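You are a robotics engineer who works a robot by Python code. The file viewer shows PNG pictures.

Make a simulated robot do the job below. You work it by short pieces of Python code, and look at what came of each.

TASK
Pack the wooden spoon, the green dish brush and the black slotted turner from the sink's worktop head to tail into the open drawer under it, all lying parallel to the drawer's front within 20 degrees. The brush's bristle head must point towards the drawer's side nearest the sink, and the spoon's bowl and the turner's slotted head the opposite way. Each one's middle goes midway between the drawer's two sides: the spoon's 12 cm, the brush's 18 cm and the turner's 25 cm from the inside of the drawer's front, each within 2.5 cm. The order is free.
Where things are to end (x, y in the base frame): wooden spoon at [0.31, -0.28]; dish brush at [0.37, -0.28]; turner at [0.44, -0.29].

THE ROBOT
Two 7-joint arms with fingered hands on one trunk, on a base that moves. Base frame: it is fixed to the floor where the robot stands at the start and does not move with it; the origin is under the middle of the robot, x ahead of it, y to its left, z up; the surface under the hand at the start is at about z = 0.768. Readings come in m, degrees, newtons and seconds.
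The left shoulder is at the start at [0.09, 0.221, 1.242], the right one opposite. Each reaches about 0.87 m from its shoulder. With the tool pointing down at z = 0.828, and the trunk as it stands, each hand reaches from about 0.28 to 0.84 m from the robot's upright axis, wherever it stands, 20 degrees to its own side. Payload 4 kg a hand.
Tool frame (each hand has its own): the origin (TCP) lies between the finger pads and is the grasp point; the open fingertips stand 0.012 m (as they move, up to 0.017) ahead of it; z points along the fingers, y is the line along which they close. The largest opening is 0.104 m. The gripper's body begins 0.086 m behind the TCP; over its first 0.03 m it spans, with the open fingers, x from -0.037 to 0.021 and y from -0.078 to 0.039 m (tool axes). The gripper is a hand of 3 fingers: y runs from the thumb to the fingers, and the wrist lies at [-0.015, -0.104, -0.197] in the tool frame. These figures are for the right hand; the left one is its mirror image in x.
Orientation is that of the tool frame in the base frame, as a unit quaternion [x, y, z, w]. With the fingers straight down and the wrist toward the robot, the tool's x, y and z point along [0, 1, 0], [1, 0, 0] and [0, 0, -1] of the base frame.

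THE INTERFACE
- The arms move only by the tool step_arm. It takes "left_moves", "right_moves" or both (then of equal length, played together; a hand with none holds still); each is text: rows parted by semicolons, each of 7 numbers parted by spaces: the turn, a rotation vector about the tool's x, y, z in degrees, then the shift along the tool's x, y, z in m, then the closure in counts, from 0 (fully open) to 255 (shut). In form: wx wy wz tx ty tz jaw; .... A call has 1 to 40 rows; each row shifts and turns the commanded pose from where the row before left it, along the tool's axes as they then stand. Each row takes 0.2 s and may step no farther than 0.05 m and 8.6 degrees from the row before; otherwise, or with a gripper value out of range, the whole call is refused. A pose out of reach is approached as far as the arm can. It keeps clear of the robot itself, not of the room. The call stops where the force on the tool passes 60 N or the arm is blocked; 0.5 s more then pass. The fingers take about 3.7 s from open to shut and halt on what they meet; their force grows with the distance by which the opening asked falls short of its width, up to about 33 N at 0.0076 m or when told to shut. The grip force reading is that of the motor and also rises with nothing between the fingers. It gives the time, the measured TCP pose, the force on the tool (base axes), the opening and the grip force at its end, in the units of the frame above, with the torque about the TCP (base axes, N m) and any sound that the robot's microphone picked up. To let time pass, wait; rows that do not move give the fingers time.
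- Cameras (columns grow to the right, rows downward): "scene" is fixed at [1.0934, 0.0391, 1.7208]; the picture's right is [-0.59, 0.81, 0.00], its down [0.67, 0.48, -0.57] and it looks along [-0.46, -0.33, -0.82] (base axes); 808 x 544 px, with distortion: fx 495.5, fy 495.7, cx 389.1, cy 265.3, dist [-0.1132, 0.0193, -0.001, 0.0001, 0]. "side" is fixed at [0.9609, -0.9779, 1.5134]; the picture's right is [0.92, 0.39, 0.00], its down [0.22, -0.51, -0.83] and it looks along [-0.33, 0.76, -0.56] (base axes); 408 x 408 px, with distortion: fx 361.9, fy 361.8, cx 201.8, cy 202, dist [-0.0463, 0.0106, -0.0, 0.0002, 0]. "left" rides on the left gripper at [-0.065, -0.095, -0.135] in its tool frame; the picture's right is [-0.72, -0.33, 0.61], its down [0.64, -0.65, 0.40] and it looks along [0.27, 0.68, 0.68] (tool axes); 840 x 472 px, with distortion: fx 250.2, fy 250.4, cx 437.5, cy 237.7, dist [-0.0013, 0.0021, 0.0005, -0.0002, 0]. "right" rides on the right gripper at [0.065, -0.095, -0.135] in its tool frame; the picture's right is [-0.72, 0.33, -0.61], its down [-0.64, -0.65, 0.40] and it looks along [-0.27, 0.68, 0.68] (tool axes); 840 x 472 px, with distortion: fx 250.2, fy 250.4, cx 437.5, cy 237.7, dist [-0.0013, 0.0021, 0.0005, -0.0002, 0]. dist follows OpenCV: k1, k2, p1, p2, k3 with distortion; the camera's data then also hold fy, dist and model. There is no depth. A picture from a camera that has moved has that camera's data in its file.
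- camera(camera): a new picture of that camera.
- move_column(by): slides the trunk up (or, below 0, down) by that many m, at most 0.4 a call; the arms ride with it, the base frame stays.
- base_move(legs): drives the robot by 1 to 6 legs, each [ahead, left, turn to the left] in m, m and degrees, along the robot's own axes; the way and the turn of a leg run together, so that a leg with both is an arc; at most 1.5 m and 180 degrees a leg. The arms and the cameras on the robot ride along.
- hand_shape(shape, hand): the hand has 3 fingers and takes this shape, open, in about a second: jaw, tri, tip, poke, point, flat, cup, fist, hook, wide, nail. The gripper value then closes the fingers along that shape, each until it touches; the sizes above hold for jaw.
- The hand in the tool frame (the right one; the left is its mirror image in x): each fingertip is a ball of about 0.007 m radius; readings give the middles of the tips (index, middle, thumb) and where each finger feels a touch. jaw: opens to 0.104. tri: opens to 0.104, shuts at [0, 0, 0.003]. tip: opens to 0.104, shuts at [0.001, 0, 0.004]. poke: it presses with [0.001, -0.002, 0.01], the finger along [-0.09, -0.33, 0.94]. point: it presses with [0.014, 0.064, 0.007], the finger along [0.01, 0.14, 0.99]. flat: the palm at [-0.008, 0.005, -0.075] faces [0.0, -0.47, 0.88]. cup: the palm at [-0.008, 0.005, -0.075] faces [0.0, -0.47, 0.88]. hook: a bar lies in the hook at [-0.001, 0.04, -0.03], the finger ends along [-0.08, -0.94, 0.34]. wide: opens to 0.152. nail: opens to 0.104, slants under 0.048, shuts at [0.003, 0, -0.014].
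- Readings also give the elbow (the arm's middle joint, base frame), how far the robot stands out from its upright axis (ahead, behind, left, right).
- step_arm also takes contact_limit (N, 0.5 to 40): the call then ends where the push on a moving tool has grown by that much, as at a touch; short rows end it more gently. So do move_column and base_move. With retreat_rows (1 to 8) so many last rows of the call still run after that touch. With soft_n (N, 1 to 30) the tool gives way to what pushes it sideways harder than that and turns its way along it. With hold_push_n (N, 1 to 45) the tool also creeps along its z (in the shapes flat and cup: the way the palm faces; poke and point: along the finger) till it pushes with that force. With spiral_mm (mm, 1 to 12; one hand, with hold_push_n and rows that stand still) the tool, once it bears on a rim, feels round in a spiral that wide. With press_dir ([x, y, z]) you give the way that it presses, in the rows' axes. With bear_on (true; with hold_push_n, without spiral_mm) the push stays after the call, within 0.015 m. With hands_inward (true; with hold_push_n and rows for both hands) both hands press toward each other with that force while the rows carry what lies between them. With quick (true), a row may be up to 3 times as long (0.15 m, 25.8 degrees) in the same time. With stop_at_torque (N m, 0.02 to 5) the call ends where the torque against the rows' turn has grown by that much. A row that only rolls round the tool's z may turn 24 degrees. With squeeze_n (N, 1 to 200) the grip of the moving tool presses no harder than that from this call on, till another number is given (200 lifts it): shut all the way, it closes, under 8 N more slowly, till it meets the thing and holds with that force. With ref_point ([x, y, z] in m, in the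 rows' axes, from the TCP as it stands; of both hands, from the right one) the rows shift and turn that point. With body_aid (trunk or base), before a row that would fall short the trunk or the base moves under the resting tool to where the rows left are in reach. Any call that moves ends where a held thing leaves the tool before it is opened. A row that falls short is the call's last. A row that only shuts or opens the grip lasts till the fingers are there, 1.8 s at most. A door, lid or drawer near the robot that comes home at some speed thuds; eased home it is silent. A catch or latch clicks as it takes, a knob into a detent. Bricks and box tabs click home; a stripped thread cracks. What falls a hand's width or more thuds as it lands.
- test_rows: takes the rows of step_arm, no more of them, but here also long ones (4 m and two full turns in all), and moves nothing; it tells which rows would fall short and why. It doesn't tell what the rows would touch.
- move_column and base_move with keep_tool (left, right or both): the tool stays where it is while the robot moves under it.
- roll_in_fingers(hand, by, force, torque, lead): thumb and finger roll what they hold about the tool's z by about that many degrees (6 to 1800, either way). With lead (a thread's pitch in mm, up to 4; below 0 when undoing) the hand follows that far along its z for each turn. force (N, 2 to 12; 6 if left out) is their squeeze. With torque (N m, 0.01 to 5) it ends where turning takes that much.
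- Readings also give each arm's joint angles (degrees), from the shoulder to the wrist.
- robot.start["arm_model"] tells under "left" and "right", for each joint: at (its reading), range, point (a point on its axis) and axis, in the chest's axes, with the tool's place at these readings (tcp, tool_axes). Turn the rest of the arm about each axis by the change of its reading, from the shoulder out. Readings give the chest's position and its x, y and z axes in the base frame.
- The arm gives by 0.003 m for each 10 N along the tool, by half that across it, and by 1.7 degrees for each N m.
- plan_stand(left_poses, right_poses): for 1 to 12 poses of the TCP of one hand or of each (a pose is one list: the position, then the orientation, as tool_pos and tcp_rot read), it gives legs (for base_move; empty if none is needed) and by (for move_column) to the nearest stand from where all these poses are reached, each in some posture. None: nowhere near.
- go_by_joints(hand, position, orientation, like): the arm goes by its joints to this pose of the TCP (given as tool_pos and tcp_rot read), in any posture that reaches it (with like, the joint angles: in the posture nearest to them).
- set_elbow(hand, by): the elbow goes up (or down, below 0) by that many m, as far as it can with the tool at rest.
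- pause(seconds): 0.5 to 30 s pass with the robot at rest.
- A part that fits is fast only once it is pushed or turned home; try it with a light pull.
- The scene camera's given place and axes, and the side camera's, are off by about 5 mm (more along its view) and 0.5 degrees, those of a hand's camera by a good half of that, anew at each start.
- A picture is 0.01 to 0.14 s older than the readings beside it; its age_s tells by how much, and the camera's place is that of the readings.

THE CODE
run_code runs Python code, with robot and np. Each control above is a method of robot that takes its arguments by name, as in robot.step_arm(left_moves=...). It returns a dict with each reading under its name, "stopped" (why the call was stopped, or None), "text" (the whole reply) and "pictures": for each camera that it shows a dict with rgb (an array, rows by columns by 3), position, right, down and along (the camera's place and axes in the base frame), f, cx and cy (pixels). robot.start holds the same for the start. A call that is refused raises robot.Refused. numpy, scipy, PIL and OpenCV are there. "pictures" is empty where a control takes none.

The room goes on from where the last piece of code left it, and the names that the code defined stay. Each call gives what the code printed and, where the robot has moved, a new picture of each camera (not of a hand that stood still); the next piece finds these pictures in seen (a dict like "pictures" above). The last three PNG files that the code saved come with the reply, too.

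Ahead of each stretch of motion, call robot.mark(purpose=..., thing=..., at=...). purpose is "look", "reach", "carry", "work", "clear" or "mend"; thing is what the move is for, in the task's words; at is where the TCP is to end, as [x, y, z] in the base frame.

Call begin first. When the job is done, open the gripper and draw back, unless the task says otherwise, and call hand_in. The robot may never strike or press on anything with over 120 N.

Request:
begin()

```text
The code runs in /workdir/runs/start0.
t: 0.0
left_tool_pos: [0.6123, -0.0156, 1.1941]
left_tcp_rot: [0.707, 0.707, 0.0, -0.001]
left_ft_force: [-0.3, 0.0, -0.8]
left_ft_torque: [0.01, 0.05, 0.0]
left_opening: 0.1038
left_finger_force: 0.0
left_shape: jaw
left_fingertips: [[-0.0061, 0.0576, 0.0037], [0.0108, 0.0591, 0.0036], [0.0002, -0.0592, 0.0023]]
left_joint angles: [74.1, 15.3, -25.8, 90.6, 28.9, -115.4, 48.2]
left_elbow: [0.4038, 0.2176, 1.1769]
right_tool_pos: [0.3917, -0.4719, 1.1527]
right_tcp_rot: [0.707, 0.707, 0.001, -0.002]
right_ft_force: [0.0, -0.6, -0.3]
right_ft_torque: [-0.01, 0.02, 0.01]
right_opening: 0.1035
right_finger_force: 0.2
right_shape: jaw
right_fingertips: [[0.0051, 0.0577, 0.0033], [-0.0111, 0.0589, 0.004], [0.0008, -0.059, 0.0021]]
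right_joint angles: [36.0, 147.0, -53.3, 124.5, -40.8, 29.8, 167.3]
right_elbow: [-0.0116, -0.4253, 1.4612]
trunk travel left (down, up): [-0.642, 0.298]
robot x, y, heading: [0.0016, 0.005, -0.1]
stands out: [0.688, 0.307, 0.305, 0.532]
chest position: [0.0039, -0.0015, 1.2266]
chest axes: [[1.0, 0.0, -0.0021], [0.0, 1.0, 0.0017], [0.0021, -0.0017, 1.0]]
at 0 s; pictures: scene, right, left, side
```

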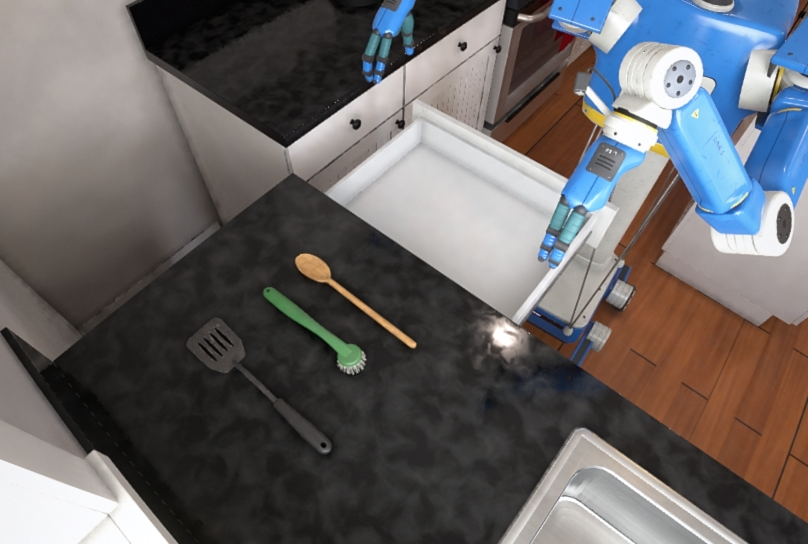

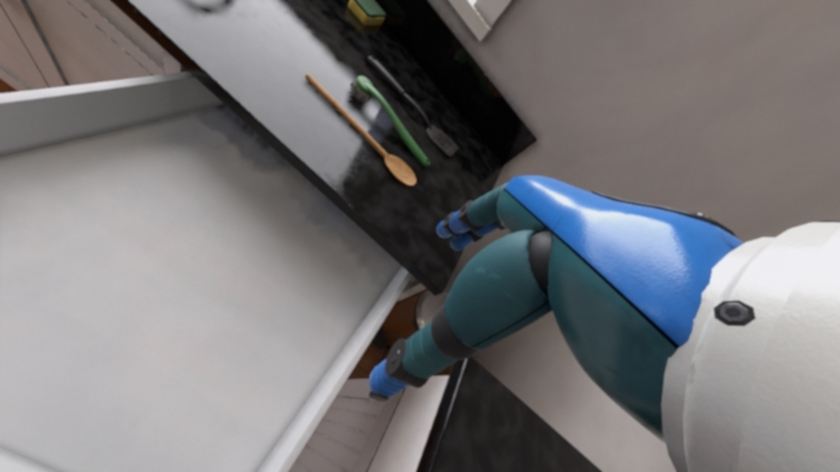

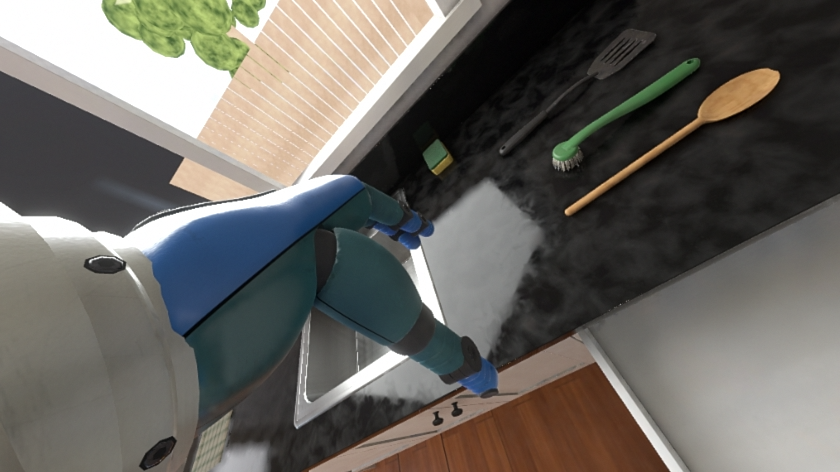

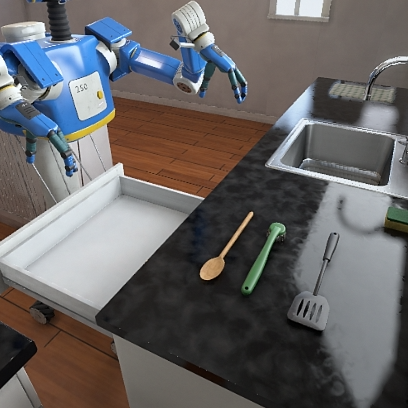

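```python
import cv2, os
from PIL import Image
S=robot.start
print(S.keys())
for k,p in S['pictures'].items():
    print(k,{a:(b if a!='rgb' else b.shape) for a,b in p.items()})
print(S['arm_model'])
P0=S['pictures']
def crop(p,box,sc,name):
    im=Image.fromarray(p['rgb']).crop(box)
    im=im.resize((im.width*sc,im.height*sc),Image.BICUBIC); im.save(name)
crop(P0['scene'],(170,230,440,470),4,'a.png')
crop(P0['side'],(180,190,360,350),6,'b.png')
crop(P0['left'],(480,10,800,230),4,'c.png')
```

```text
dict_keys(['stopped', 'text', 't', 'left_tool_pos', 'left_tcp_rot', 'left_ft_force', 'left_ft_torque', 'left_opening', 'left_finger_force', 'left_shape', 'left_fingertips', 'left_joint angles', 'left_elbow', 'right_tool_pos', 'right_tcp_rot', 'right_ft_force', 'right_ft_torque', 'right_opening', 'right_finger_force', 'right_shape', 'right_fingertips', 'right_joint angles', 'right_elbow', 'trunk travel left (down, up)', 'robot x, y, heading', 'stands out', 'chest position', 'chest axes', 'pictures', 'arm_model'])
scene {'position': array([1.0934, 0.0391, 1.7208]), 'right': array([-0.5862,  0.8102,  0.    ]), 'down': array([ 0.6679,  0.4832, -0.5661]), 'along': array([-0.4586, -0.3318, -0.8244]), 'f': 495.5, 'cx': 389.1, 'cy': 265.3, 'fy': 495.7, 'dist': array([-1.132e-01,  1.930e-02, -1.000e-03,  1.000e-04,  0.000e+00]), 'model': 'radial', 'age_s': 0.097, 'rgb': (544, 808, 3)}
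right {'position': array([ 0.2956, -0.4059,  1.2882]), 'right': array([ 0.3257, -0.7196,  0.6134]), 'down': array([-0.6535, -0.6401, -0.404 ]), 'along': array([ 0.6833, -0.2693, -0.6787]), 'f': 250.2, 'cx': 437.5, 'cy': 237.7, 'fy': 250.4, 'dist': array([-0.0013,  0.0021,  0.0005, -0.0002,  0.    ]), 'model': 'radial', 'age_s': 0.02, 'rgb': (472, 840, 3)}
left {'position': array([ 0.5181, -0.0803,  1.3301]), 'right': array([-0.3271, -0.7188, -0.6135]), 'down': array([-0.6543,  0.6406, -0.4018]), 'along': array([ 0.6818,  0.27  , -0.6798]), 'f': 250.2, 'cx': 437.5, 'cy': 237.7, 'fy': 250.4, 'dist': array([-0.0013,  0.0021,  0.0005, -0.0002,  0.    ]), 'model': 'radial', 'age_s': 0.046, 'rgb': (472, 840, 3)}
side {'position': array([ 0.9609, -0.9779,  1.5134]), 'right': array([0.9192, 0.3939, 0.    ]), 'down': array([ 0.2196, -0.5124, -0.8302]), 'along': array([-0.327 ,  0.7631, -0.5575]), 'f': 361.9, 'cx': 201.8, 'cy': 202.0, 'fy': 361.8, 'dist': array([-0.0463,  0.0106, -0.    ,  0.0002,  0.    ]), 'model': 'radial', 'age_s': 0.066, 'rgb': (408, 408, 3)}
{'left': {'at': [74.07, 15.29, -25.83, 90.61, 28.87, -115.38, 48.25], 'range': [[-66.0, 170.0], [-23.0, 147.0], [-147.0, 147.0], [2.0, 144.0], [-164.0, 164.0], [-115.0, 115.0], [-172.0, 172.0]], 'point': [[0.0675, 0.1571, 0.0007], [0.0873, 0.2227, 0.015], [0.1797, 0.2274, -0.0109], [0.402, 0.2182, -0.0503], [0.4536, 0.1506, 0.0142], [0.5018, 0.0044, 0.1679], [0.535, 0.0043, 0.124]], 'axis': [[0.0006, -0.9559, -0.2939], [0.2726, -0.2826, 0.9197], [-0.9616, -0.0489, 0.27], [-0.147, -0.7391, -0.6574], [-0.2214, 0.6723, -0.7064], [-0.5942, -0.6674, -0.4489], [-0.6037, 0.0012, 0.7972]], 'slides': [False, False, False, False, False, False, False], 'tcp': [0.6067, -0.0111, -0.0291], 'tool_axes': [[-0.0008, 1.0, -0.0022], [1.0,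 0.0009, 0.0023], [0.0023, -0.0022, -1.0]]}, 'right': {'at': [35.98, 146.97, -53.25, 124.54, -40.75, 29.82, 167.29], 'range': [[-66.0, 170.0], [-23.0, 147.0], [-147.0, 147.0], [2.0, 144.0], [-164.0, 164.0], [-115.0, 115.0], [-172.0, 172.0]], 'point': [[0.0675, -0.1529, 0.0013], [0.0796, -0.2217, 0.0052], [0.0434, -0.2774, 0.0745], [-0.0158, -0.4232, 0.2366], [0.0825, -0.458, 0.214], [0.2807, -0.482, 0.1274], [0.314, -0.4821, 0.0836]], 'axis': [[-0.0006, -0.9548, 0.2972], [-0.808, -0.1746, -0.5627], [-0.3775, -0.5799, 0.722], [0.3768, 0.616, 0.6918], [0.9108, -0.1104, -0.3978], [0.1754, 0.9758, 0.1307], [0.6043, -0.0019, -0.7967]], 'slides': [False, False, False, False, False, False, False], 'tcp': [0.3858, -0.4674, -0.0695], 'tool_axes': [[0.0001, 1.0, -0.0023], [1.0, -0.0001, 0.0032], [0.0032, -0.0023, -1.0]]}}
at 0 s; pictures: a.png, b.png, c.png
```

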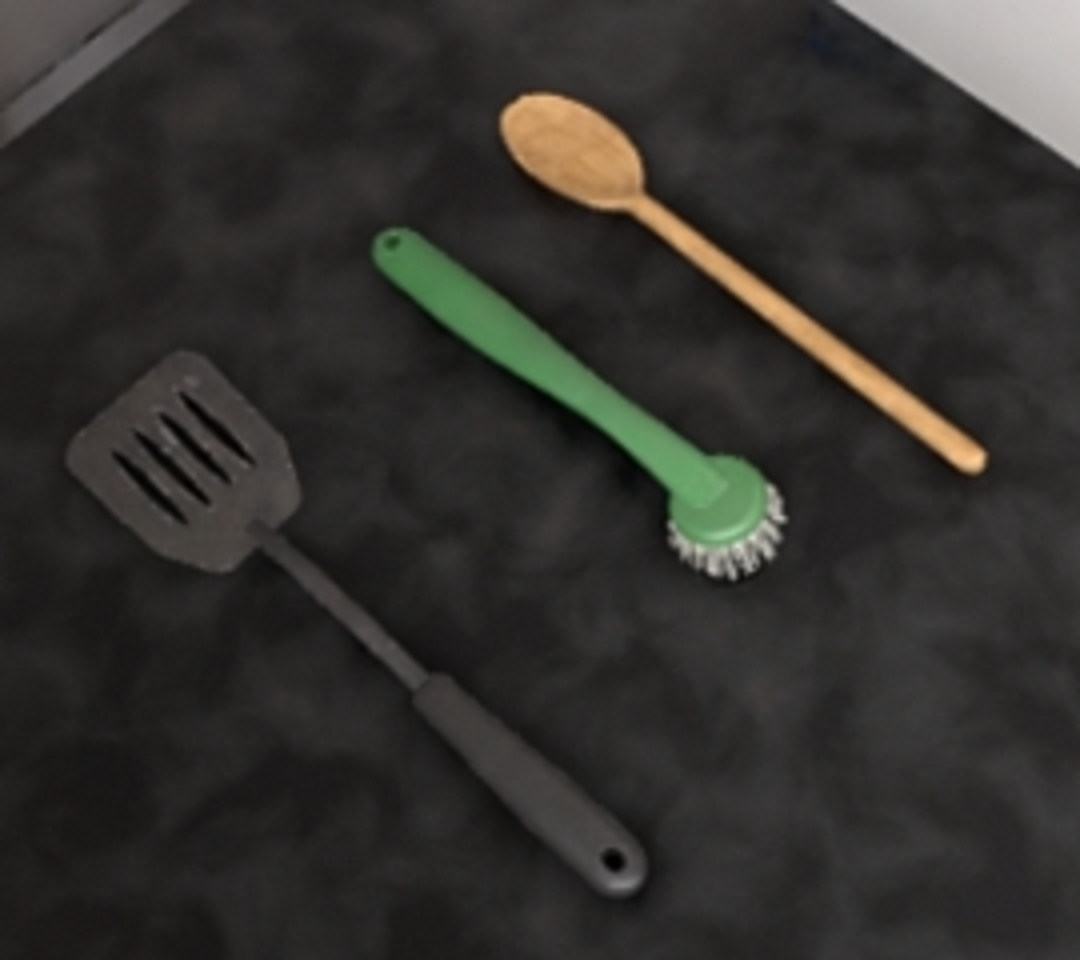

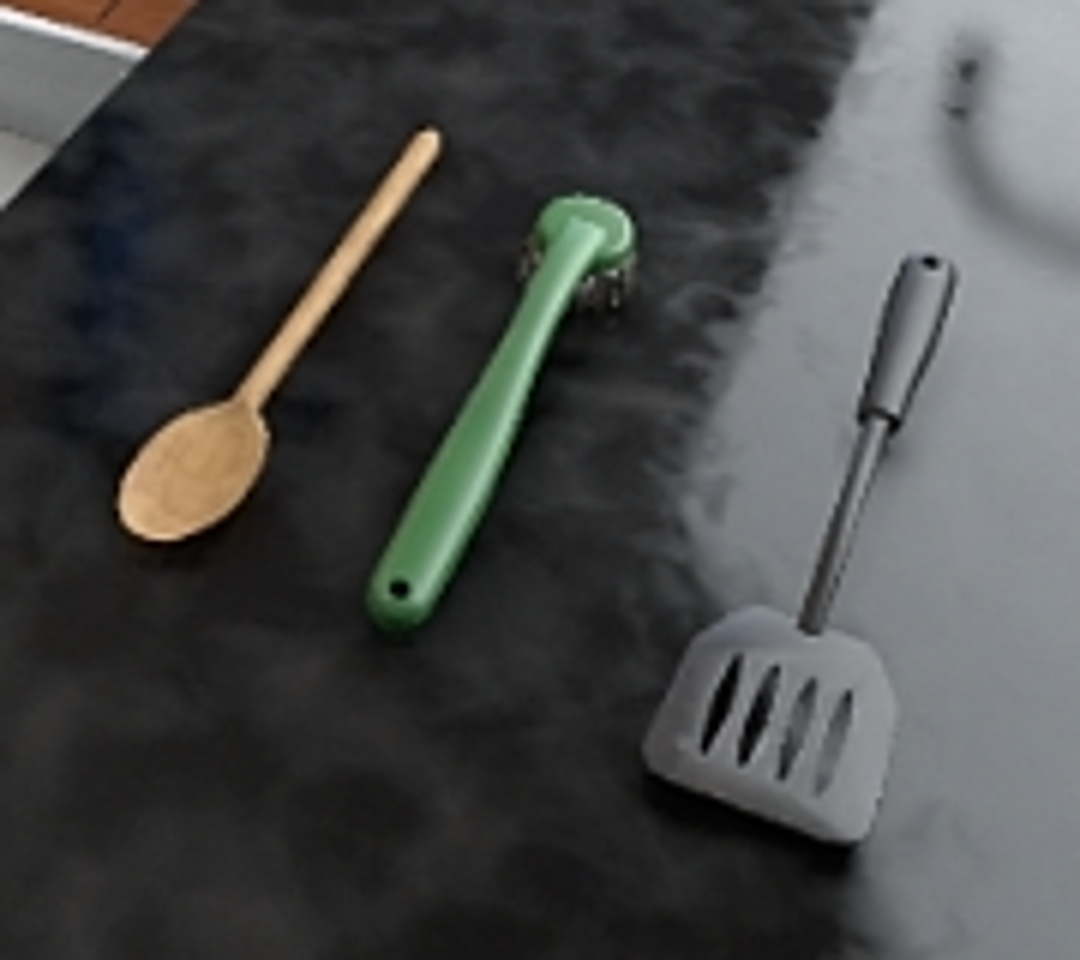

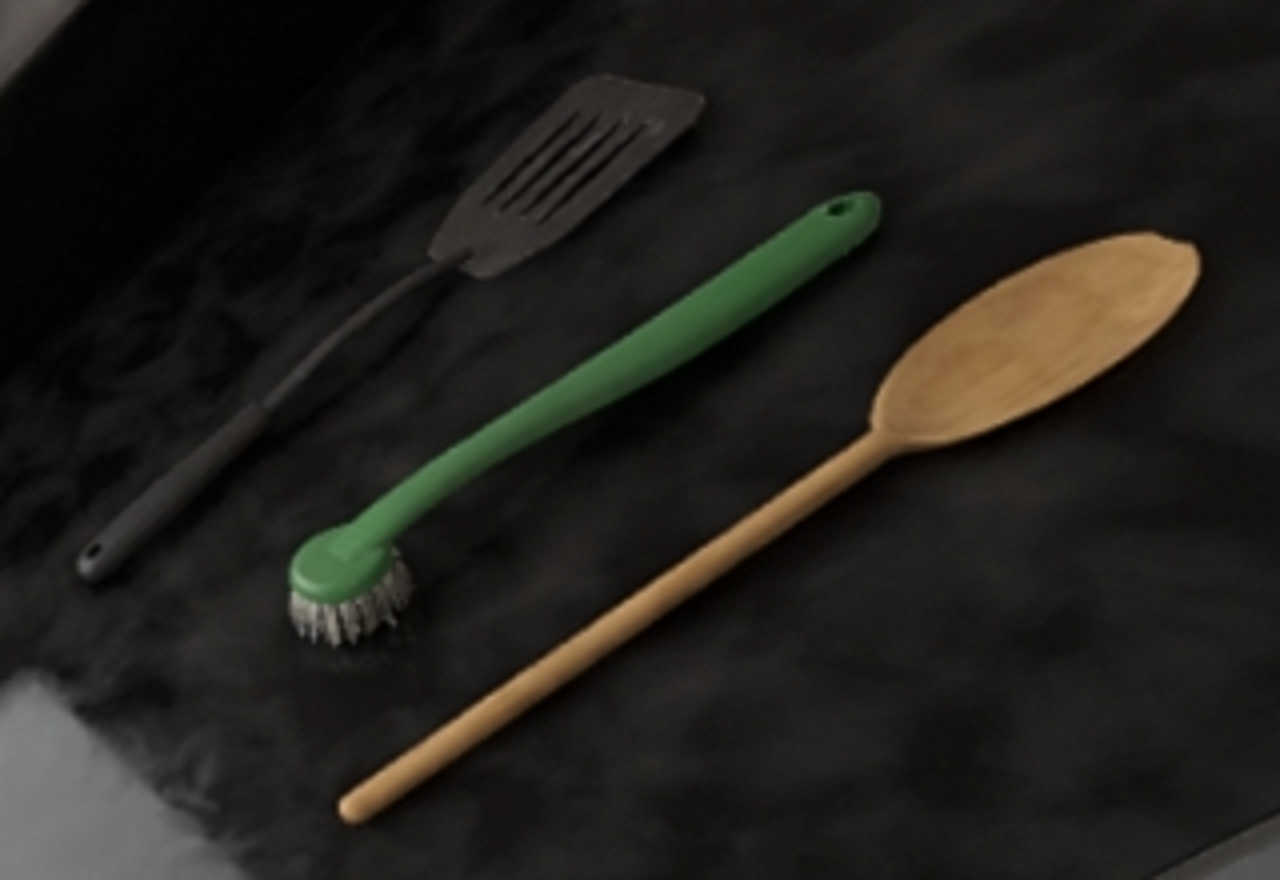

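```python
def K(p): return np.array([[p['f'],0,p['cx']],[0,p.get('fy',p['f']),p['cy']],[0,0,1.]])
def Rm(p): return np.array([p['right'],p['down'],p['along']],float)
def ray(p,uv):
    n=cv2.undistortPointsIter(np.array([[uv]],float),K(p),np.array(p['dist'],float),None,None,(3,50,1e-9))[0,0]
    d=Rm(p).T@np.array([n[0],n[1],1]); return np.array(p['position'],float),d/np.linalg.norm(d)
def onz(p,uv,z):
    o,d=ray(p,uv); return o+d*(z-o[2])/d[2]
def proj(p,X):
    X=np.atleast_2d(np.array(X,float)); c=(X-p['position'])@Rm(p).T
    return cv2.projectPoints(c,np.zeros(3),np.zeros(3),K(p),np.array(p['dist'],float))[0][:,0]
def tri(obs):
    A=np.zeros((3,3));b=np.zeros(3);rs=[]
    for p,uv in obs:
        o,d=ray(p,uv);M=np.eye(3)-np.outer(d,d);A+=M;b+=M@o;rs.append((o,M))
    X=np.linalg.solve(A,b);return X,[round(float(np.linalg.norm(M@(X-o))*1000),1) for o,M in rs]
np.set_printoptions(precision=4,suppress=True)
a=lambda u,v:(P0['scene'],(170+(u+.5)/4-.5,230+(v+.5)/4-.5))
b=lambda u,v:(P0['side'],(180+(u+.5)/6-.5,190+(v+.5)/6-.5))
c=lambda u,v:(P0['left'],(480+(u+.5)/4-.5,10+(v+.5)/4-.5))
F={'spoon end':[a(978,463),b(430,137),c(350,810)],
'spoon neck':[a(637,202),b(248,402),c(886,440)],
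'spoon tip':[a(510,103),b(145,535),c(1188,243)],
'brush hole':[a(392,243),b(399,588),c(838,208)],
'brush head':[a(718,498),b(586,228),c(338,560)],
'turner hole':[a(613,860),b(930,263),c(94,552)],
'turner handle start':[a(428,688),b(880,415),c(259,410)],
'turner neck':[a(258,530),b(811,630),c(462,256)],
'turner tip':[a(120,397),b(748,805),c(655,83)],
}
for k,v in F.items(): print(k,*tri(v))
crop(P0['scene'],(300,80,640,350),4,'a.png')
crop(P0['side'],(0,140,230,350),5,'b.png')
crop(P0['right'],(280,30,480,210),6,'c.png')
```

```text
spoon end [ 0.7623 -0.1508  0.918 ] [4.2, 3.8, 4.8]
spoon neck [ 0.7469 -0.3606  0.9207] [4.9, 2.9, 4.2]
spoon tip [ 0.7384 -0.4473  0.9224] [2.9, 1.6, 2.5]
brush hole [ 0.8354 -0.4365  0.9266] [4.1, 3.8, 5.0]
brush head [ 0.8514 -0.2241  0.9439] [3.4, 4.0, 4.7]
turner hole [ 0.9925 -0.1662  0.9265] [2.6, 4.6, 5.0]
turner handle start [ 0.9845 -0.2739  0.9266] [3.4, 4.4, 5.2]
turner neck [ 0.9761 -0.3881  0.9164] [4.2, 4.2, 5.4]
turner tip [ 0.9682 -0.4825  0.9242] [3.3, 2.2, 3.4]
at 0 s; pictures: a.png, b.png, c.png
```

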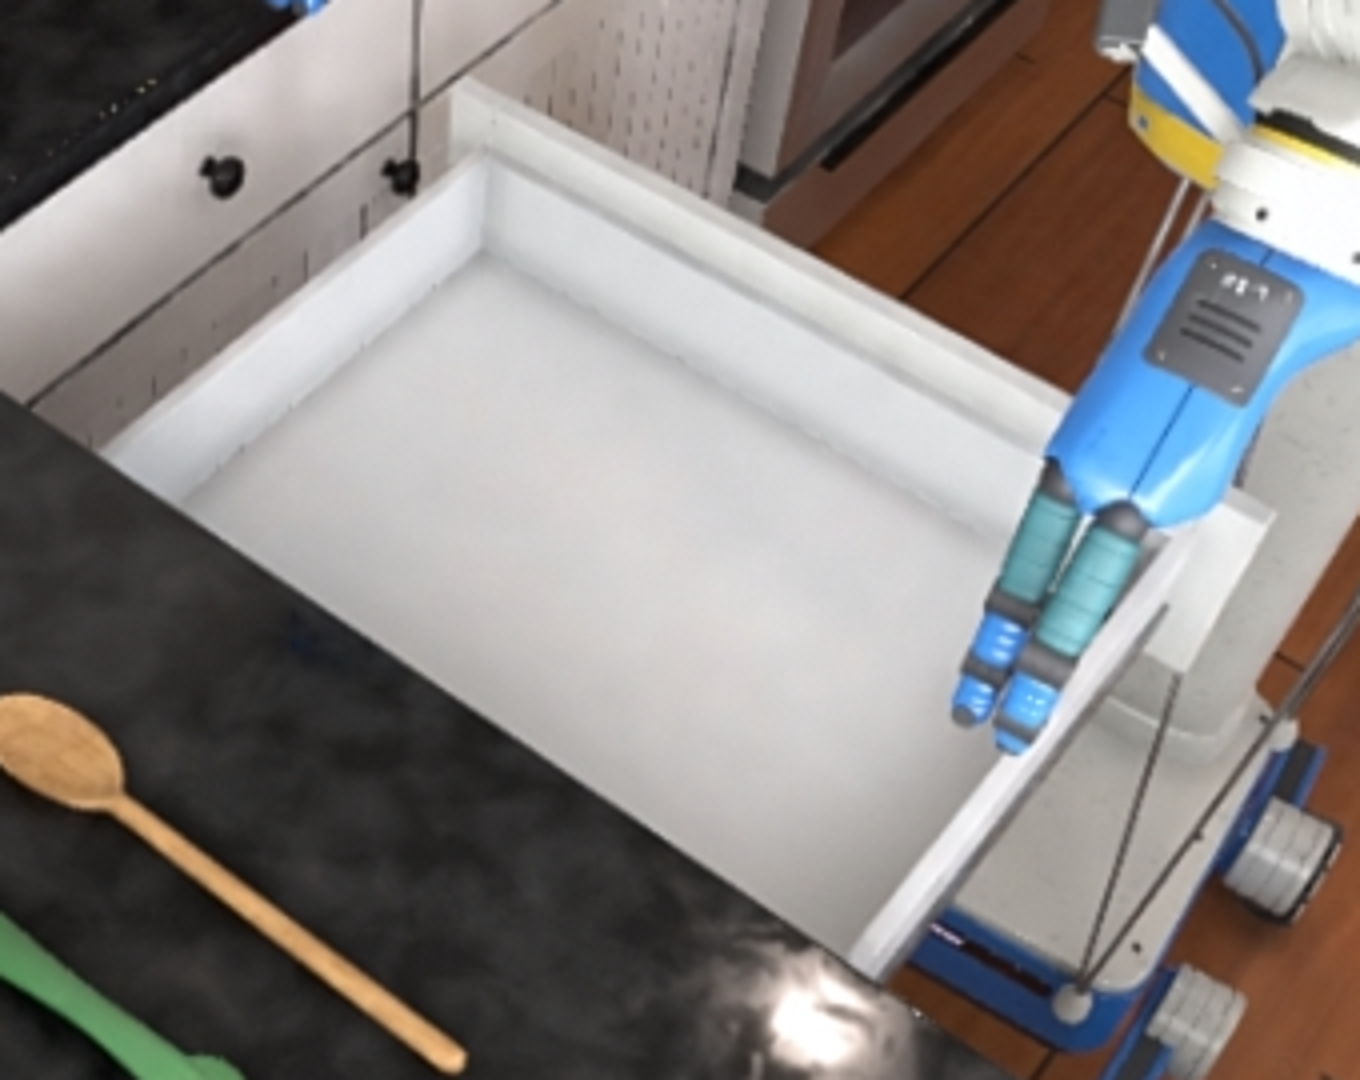

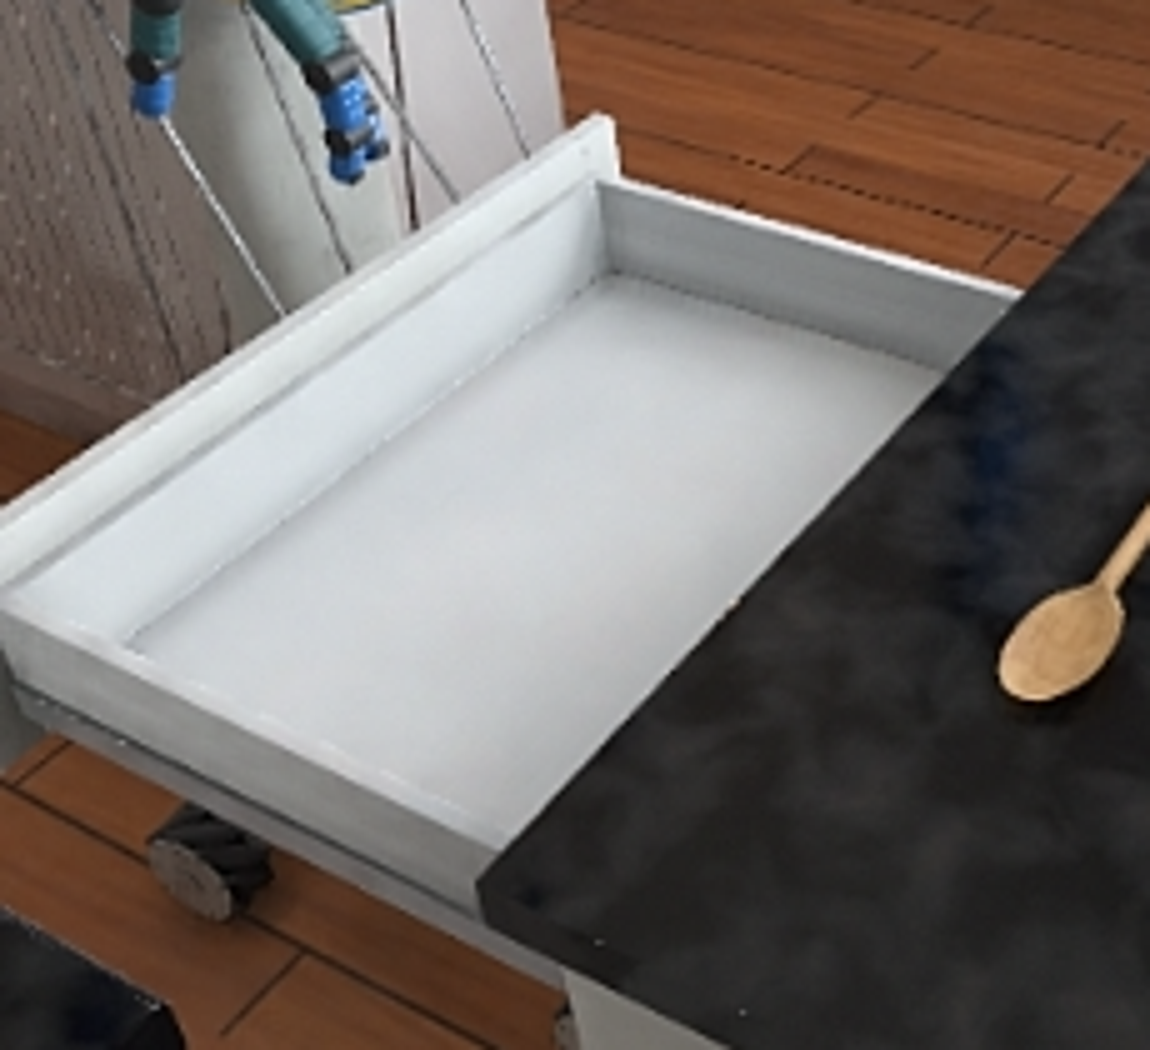

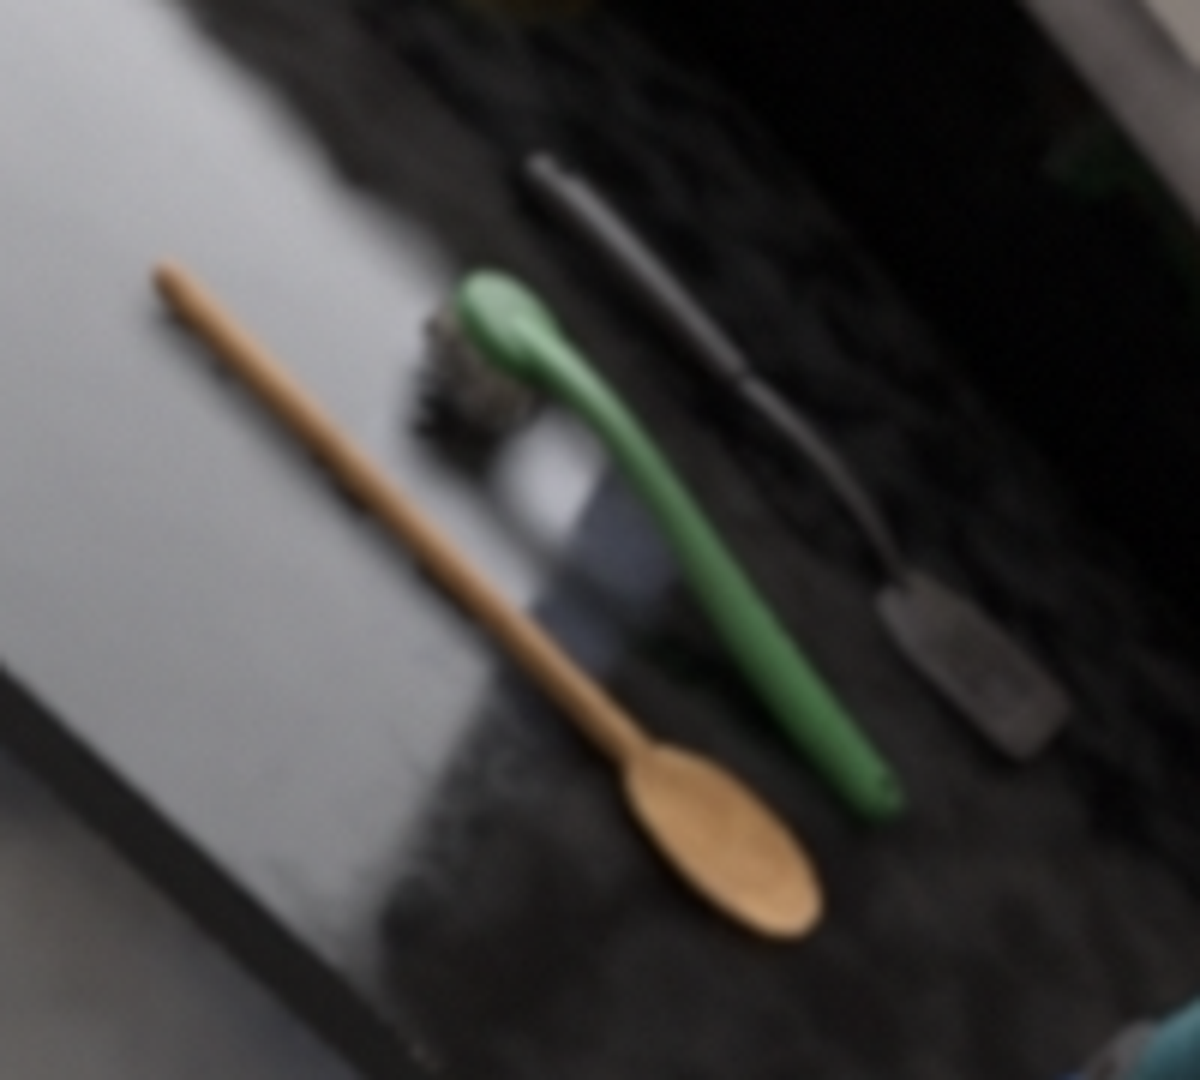

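```python
from scipy.spatial.transform import Rotation as Ro
from PIL import ImageDraw
def tips(S,h): return np.array(S[h+'_tool_pos'])+Ro.from_quat(S[h+'_tcp_rot']).apply(S[h+'_fingertips'])
def cropo(p,box,sc,pts=(),r=4):
    im=Image.fromarray(p['rgb']).crop(box)
    im=im.resize((im.width*sc,im.height*sc),Image.BICUBIC)
    d=ImageDraw.Draw(im)
    if len(pts):
        for u,v in proj(p,pts):
            x=(u-box[0]+.5)*sc-.5;y=(v-box[1]+.5)*sc-.5
            d.ellipse((x-r,y-r,x+r,y+r),outline='red',width=2)
    return im
W=Image.new('RGB',(1200,1200))
for i,cam in enumerate(['scene','side']):
    for j,h in enumerate(['left','right']):
        T=tips(S,h);uv=proj(P0[cam],T);m=uv.mean(0).astype(int)
        box=(m[0]-37,m[1]-37,m[0]+38,m[1]+38);print(cam,h,box,uv)
        W.paste(cropo(P0[cam],box,8,T),(j*600,i*600))
W.save('a.png')
a2=lambda u,v:(P0['scene'],(300+(u+.5)/4-.5,80+(v+.5)/4-.5))
b2=lambda u,v:(P0['side'],((u+.5)/5-.5,140+(v+.5)/5-.5))
print('floor corners',onz(*a2(485,250),.768),onz(*b2(607,272),.768),onz(*b2(128,640),.768),onz(*b2(940,372),.768),onz(*a2(180,500),.768))
print('front top left',tri([a2(1275,515),b2(610,120)]))
print('box top right',tri([a2(488,158),b2(5,597)]))
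print('worktop corner',tri([(P0['scene'],(293,174)),b2(478,882)]))
print('edge',onz(*a2(0,390),.91),onz(*a2(1000,1060),.91),onz(*b2(1145,165),.91))
```

```text
scene left (np.int64(518), np.int64(204), np.int64(593), np.int64(279)) [[538.8418 256.2774]
 [549.807  263.1019]
 [578.0679 204.3384]]
scene right (np.int64(343), np.int64(34), np.int64(418), np.int64(109)) [[372.2059  81.7576]
 [365.1365  79.4949]
 [405.1111  52.9299]]
side left (np.int64(192), np.int64(59), np.int64(267), np.int64(134)) [[240.9524  99.5945]
 [243.3171  97.8698]
 [203.2788  93.3251]]
side right (np.int64(21), np.int64(129), np.int64(96), np.int64(204)) [[ 74.6199 167.9568]
 [ 70.0299 171.8297]
 [ 31.5428 158.5128]]
floor corners [ 0.1675 -0.5196  0.768 ] [ 0.2176 -0.029   0.768 ] [ 0.183  -0.4797  0.768 ] [ 0.5076 -0.047   0.768 ] [ 0.4778 -0.5465  0.768 ]
front top left (array([0.1861, 0.0351, 0.8676]), [7.3, 7.3])
box top right (array([ 0.1613, -0.527 ,  0.8376]), [3.8, 3.8])
worktop corner (array([ 0.5646, -0.6185,  0.9038]), [2.2, 2.2])
edge [ 0.5646 -0.5952  0.91  ] [0.6132 0.0509 0.91  ] [0.6201 0.049  0.91  ]
at 0 s; pictures: a.png
```

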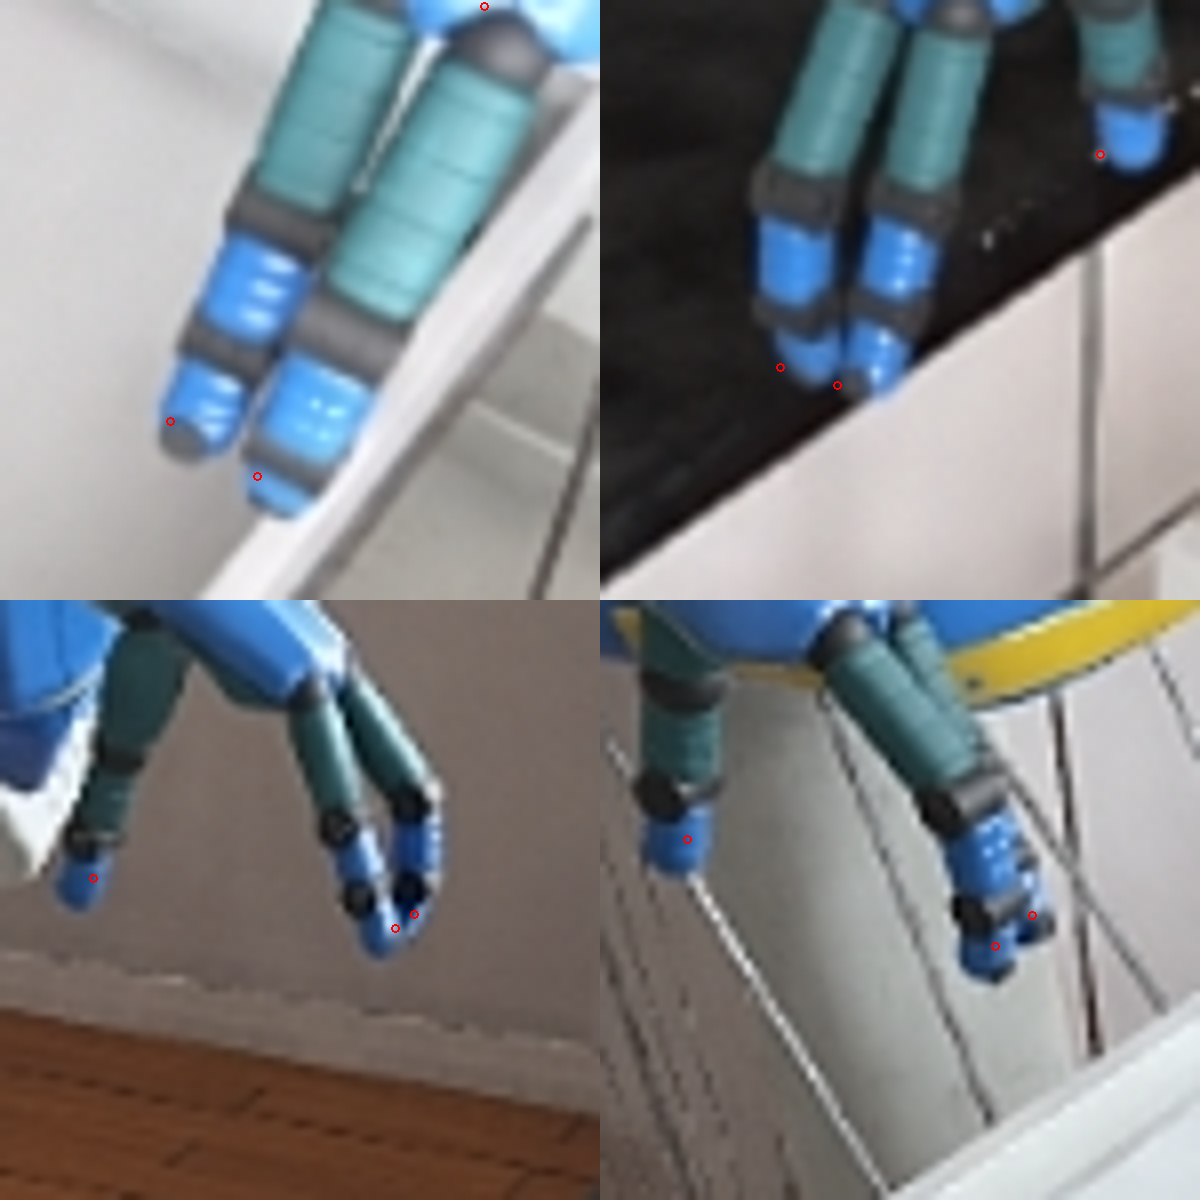

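```python
from scipy.optimize import least_squares
d_=lambda u,v:(P0['right'],(280+(u+.5)/6-.5,30+(v+.5)/6-.5))
F2={k:list(v) for k,v in F.items()}
for k,uv in {'spoon end':(165,273),'spoon neck':(640,758),'spoon tip':(805,928),'brush hole':(878,785),'brush head':(505,315),'turner handle start':(745,378),'turner neck':(905,585),'turner tip':(1048,735)}.items(): F2[k].append(d_(*uv))
F2['ftl']=[a2(1275,515),b2(610,120)]
F2['wc']=[(P0['scene'],(293,174)),b2(478,882),(P0['right'],(443,290))]
names=['scene','side','left','right']
def cname(p): return [n for n in names if P0[n] is p][0]
def adj(p,x):
    q=dict(p);R=Ro.from_rotvec(x[:3]).as_matrix()@Rm(p)
    q['right'],q['down'],q['along']=R;q['position']=p['position']+Rm(p).T@x[3:];return q
TL,TR=tips(S,'left'),tips(S,'right')
def px(box,u,v): return (box[0]+(u+.5)/8-.5,box[1]+(v+.5)/8-.5)
known=[('scene',TL[0],px((518,204),192,425)),('scene',TL[1],px((518,204),283,480)),
('scene',TR[0],px((343,34),265,378)),('scene',TR[1],px((343,34),208,362)),('scene',TR[2],px((343,34),530,148)),
('side',TL[0],px((192,59),382,338)),('side',TL[1],px((192,59),402,324)),('side',TL[2],px((192,59),80,290)),
('side',TR[0],px((21,129),430,326)),('side',TR[1],px((21,129),390,358)),('side',TR[2],px((21,129),78,252))]
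keys=list(F2)
def res(x):
    C={n:adj(P0[n],x[6*i:6*i+6]) for i,n in enumerate(names)};r=[]
    for i,n in enumerate(names):
        s=1 if i<2 else .6
        r+=list(x[6*i:6*i+3]/np.radians(.4*s))+list(x[6*i+3:6*i+6]/(.004*s))
    for j,k in enumerate(keys):
        X=x[24+3*j:27+3*j]
        for p,uv in F2[k]: r+=list((proj(C[cname(p)],X)[0]-uv)/(0.8 if k not in('ftl','wc','spoon tip','turner tip') else 2.5))
    for n,X,uv in known: r+=list((proj(C[n],X)[0]-uv)/1.0)
    return np.array(r)
x0=np.r_[np.zeros(24),np.concatenate([tri(F2[k])[0] for k in keys])]
sol=least_squares(res,x0,loss='soft_l1');x=sol.x
CX={n:x[6*i:6*i+6] for i,n in enumerate(names)}
for n in names: print(n,np.degrees(CX[n][:3]),CX[n][3:])
PT={k:x[24+3*j:27+3*j] for j,k in enumerate(keys)}
for k in keys: print(k,PT[k])
print(np.round(res(x),1))
C0={n:adj(P0[n],CX[n]) for n in names}
A2=lambda u,v:(C0['scene'],a2(u,v)[1]);B2=lambda u,v:(C0['side'],b2(u,v)[1])
print('floor corners',onz(*A2(485,250),.768),onz(*B2(607,272),.768),onz(*B2(128,640),.768),onz(*B2(940,372),.768),onz(*A2(180,500),.768),onz(*A2(980,535),.768))
print('edge',onz(*A2(0,390),.91),onz(*A2(1000,1060),.91),onz(*B2(1145,165),.91))
def ortho(p,z,x0=.1,x1=1.25,y0=-.75,y1=.25,s=.001):
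    xs=np.arange(x1,x0,-s);ys=np.arange(y1,y0,-s)
    X,Y=np.meshgrid(xs,ys,indexing='ij');uv=proj(p,np.c_[X.ravel(),Y.ravel(),np.full(X.size,z)]).reshape(*X.shape,2).astype(np.float32)
    im=cv2.remap(p['rgb'],uv[...,0],uv[...,1],cv2.INTER_CUBIC);im=Image.fromarray(im);d=ImageDraw.Draw(im)
    for gx in np.arange(np.ceil(x0*10)/10,x1,.1):
        d.text((2,(x1-gx)/s),'%.1f'%gx,fill='red')
        for gy in np.arange(np.ceil(y0*10)/10,y1,.1):
            u,v=(y1-gy)/s,(x1-gx)/s;d.line((u-4,v,u+4,v),fill='red');d.line((u,v-4,u,v+4),fill='red');d.text((u,2),'%.1f'%gy,fill='red')
    return im
ortho(C0['scene'],.918).save('a.png');ortho(C0['side'],.918).save('b.png')
```

```text
scene [0.1206 0.315  0.2113] [-0.0001 -0.001   0.0002]
side [-0.1203 -0.1767  0.0389] [ 0.0005 -0.0015 -0.0023]
left [ 0.0954 -0.0226 -0.1872] [0.0006 0.0016 0.0012]
right [ 0.2932 -0.0835 -0.0011] [0.0009 0.0008 0.0015]
spoon end [ 0.7638 -0.1502  0.919 ]
spoon neck [ 0.7481 -0.3612  0.92  ]
spoon tip [ 0.739  -0.4472  0.9215]
brush hole [ 0.8373 -0.4356  0.9256]
brush head [ 0.8528 -0.2226  0.9451]
turner hole [ 0.9943 -0.1655  0.9267]
turner handle start [ 0.9865 -0.2735  0.9264]
turner neck [ 0.9782 -0.3871  0.9165]
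turner tip [ 0.9703 -0.4823  0.9231]
ftl [0.1964 0.0284 0.8793]
wc [ 0.5723 -0.6193  0.9104]
[ 0.3  0.8  0.5 -0.  -0.3  0.  -0.3 -0.4  0.1  0.1 -0.4 -0.6  0.4 -0.1
 -0.8  0.2  0.7  0.5  1.2 -0.3 -0.   0.4  0.3  0.6 -0.1 -0.2  0.1  0.1
 -0.1  0.2  0.1 -0.  -0.5 -0.5 -1.1  0.7 -0.3  0.  -0.4 -0.7  0.5 -0.2
 -0.4  0.3 -0.4 -0.2  0.1  0.2  0.4  0.3  0.4  0.   0.4  0.3  1.2 -0.2
  0.8  0.2  0.1 -0.7 -0.2  0.   1.5  1.3  0.2  0.1  0.2 -0.1  0.4 -0.1
 -0.4 -0.1  0.2 -0.1  0.4 -0.  -1.1 -0.4 -0.4  0.   0.1 -0.7  0.   0.
 -0.5  0.8  0.2 -0.2 -0.1  0.3 -0.4 -0.1  0.  -0.  -0.2  0.5 -0.6 -0.7
 -0.1 -0.1  0.1 -0.  -0.1  0.   0.3 -0.1 -0.1 -0.1 -0.1  0.3 -0.  -0.
 -0.2  0.2  0.3  0.4  0.2  0.4  0.5  0.1 -0.7  0.1 -0.3 -0.   0.2 -0.2]
floor corners [ 0.1752 -0.5254  0.768 ] [ 0.2172 -0.0206  0.768 ] [ 0.1829 -0.4748  0.768 ] [ 0.5087 -0.0389  0.768 ] [ 0.4843 -0.5509  0.768 ] [ 0.2068 -0.1238  0.768 ]
edge [ 0.5708 -0.5991  0.91  ] [0.6156 0.0467 0.91  ] [0.6212 0.0592 0.91  ]
at 0 s; pictures: a.png, b.png
```

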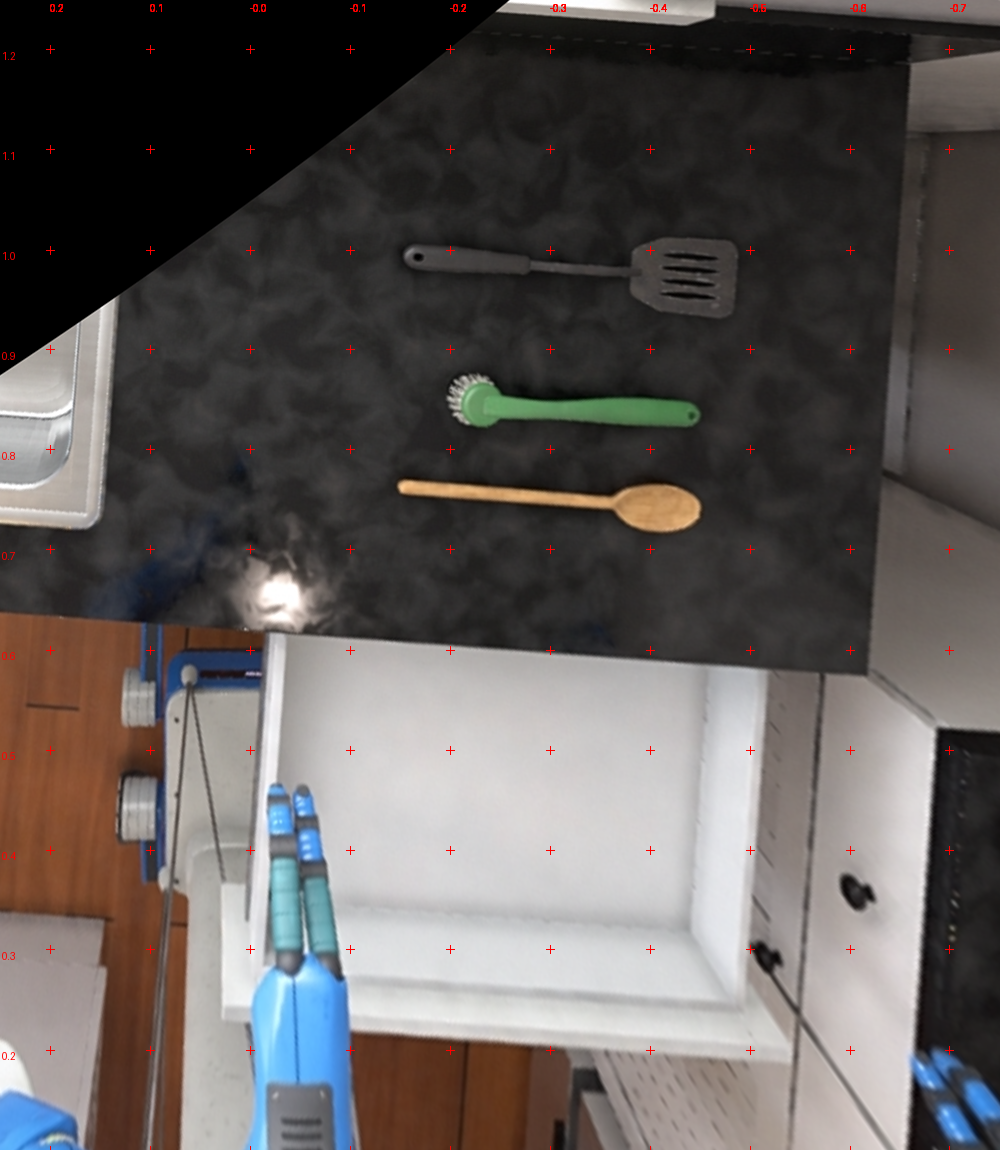

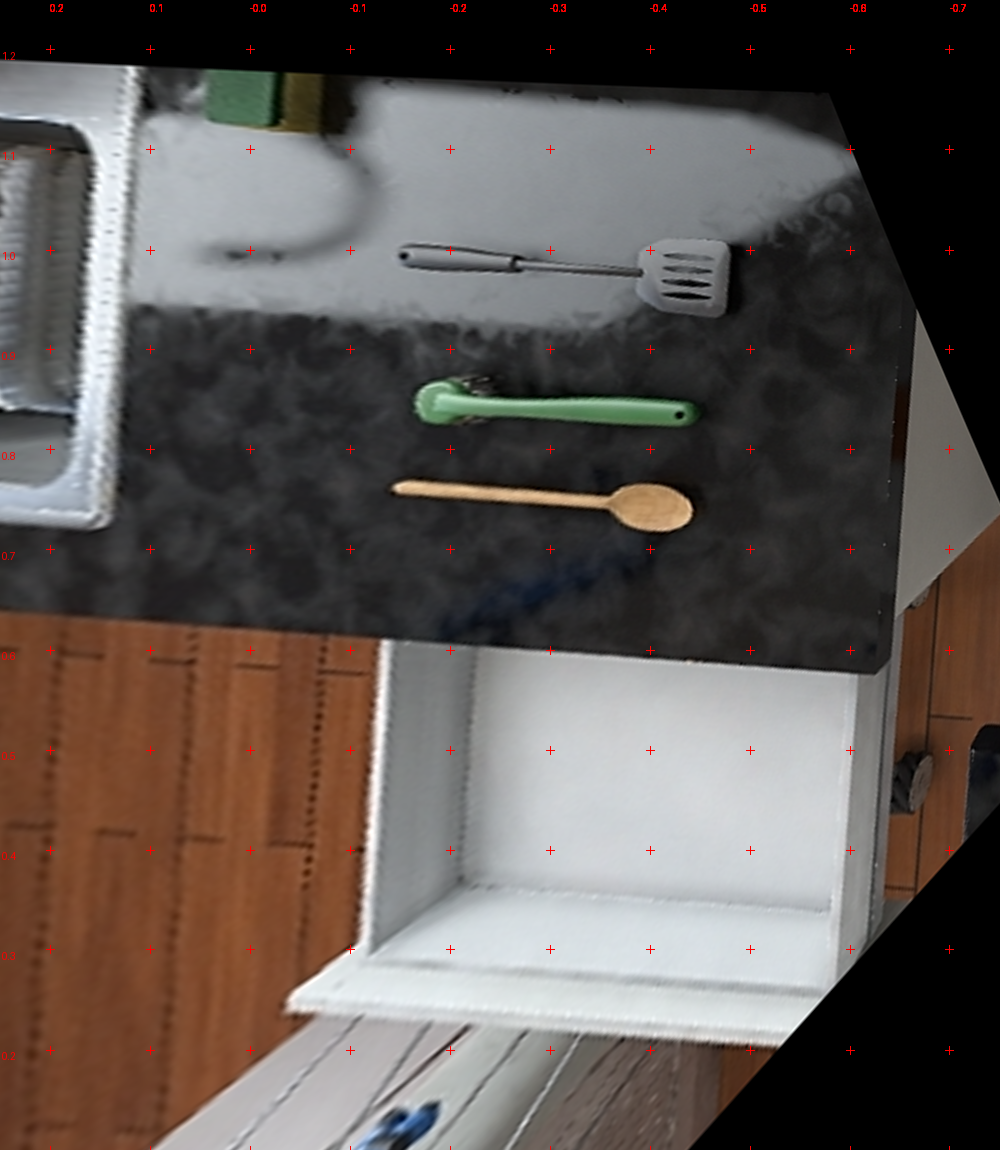

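```python
Rdown=Ro.from_matrix(np.array([[0,1,0],[1,0,0],[0,0,-1.]]).T)
def ori(yaw=-4.2,tilt=0,roll=0): return Ro.from_euler('z',yaw,degrees=True)*Ro.from_euler('x',roll,degrees=True)*Ro.from_euler('y',-tilt,degrees=True)*Rdown
def pose(p,R): return [float(v) for v in p]+[float(v) for v in R.as_quat()]
G={'spoon':[.752,-.31,.92],'brush':[.846,-.315,.935],'turner':[.987,-.27,.92]}
D={'spoon':[.313,-.29,.78],'brush':[.373,-.275,.79],'turner':[.445,-.245,.78]}
for k in G:
    for t in (0,15,30):
        for h in ('right','left'):
            try: r=robot.plan_stand(**{h+'_poses':[pose(G[k],ori(tilt=t)),pose(D[k],ori(tilt=t))]});print(k,t,h,r['text'] if r else r)
            except Exception as e: print(k,t,h,e)
for uv in [(620,297),(597,340)]: print(onz(C0['scene'],uv,.05))
print(onz(C0['side'],(42,312),.05))
for uv in [(657,265),(760,325),(800,322),(775,318),(495,140),(575,55)]: print(uv,onz(C0['scene'],uv,.0))
crop(P0['scene'],(480,0,808,400),3,'a.png');crop(P0['side'],(0,0,260,260),4,'b.png')
```

```text
spoon 0 right legs: [[0.0, 0.0, 30.0]]
by: 0.0
spoon 0 left legs: [[0.0, -0.225, 0.0], [0.0, 0.0, -30.0]]
by: 0.0
spoon 15 right legs: [[0.0, 0.0, 15.0]]
by: 0.0
spoon 15 left legs: [[0.0, -0.15, 0.0], [0.0, 0.0, -30.0]]
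by: -0.1
spoon 30 right legs: []
by: -0.1
spoon 30 left legs: [[0.0, -0.15, 0.0], [0.0, 0.0, -30.0]]
by: 0.0
brush 0 right legs: [[0.3, 0.225, 0.0]]
by: 0.0
brush 0 left legs: [[0.0, -0.15, 0.0], [0.0, 0.0, -60.0]]
by: 0.0
brush 15 right legs: [[0.15, 0.15, 0.0], [0.0, 0.0, 15.0]]
by: 0.0
brush 15 left legs: [[0.0, -0.15, 0.0], [0.0, 0.0, -60.0]]
by: 0.0
brush 30 right legs: [[0.0, 0.0, 30.0]]
by: -0.1
brush 30 left legs: [[0.0, -0.225, 0.0], [0.0, 0.0, -30.0]]
by: -0.1
turner 0 right legs: [[0.375, 0.225, 0.0]]
by: 0.0
turner 0 left legs: [[0.3, 0.15, 0.0], [0.0, 0.0, -90.0]]
by: 0.0
turner 15 right legs: [[0.375, 0.225, 0.0]]
by: 0.0
turner 15 left legs: [[0.225, 0.15, 0.0], [0.0, 0.0, -90.0]]
by: 0.0
turner 30 right legs: [[0.3, 0.225, 0.0]]
by: -0.1
turner 30 left legs: [[0.225, 0.15, 0.0], [0.0, 0.0, -90.0]]
by: 0.0
[-0.2473  0.198   0.05  ]
[-0.0135  0.1964  0.05  ]
[-0.244  -0.1982  0.05  ]
(657, 265) [-0.5412  0.2795  0.    ]
(760, 325) [-0.5152  0.7542  0.    ]
(800, 322) [-0.6383  0.9068  0.    ]
(775, 318) [-0.5903  0.8043  0.    ]
(495, 140) [-0.8065 -0.6817 -0.    ]
(575, 55) [-1.8148 -0.6622  0.    ]
at 0 s; pictures: scene, side, a.png, b.png
```

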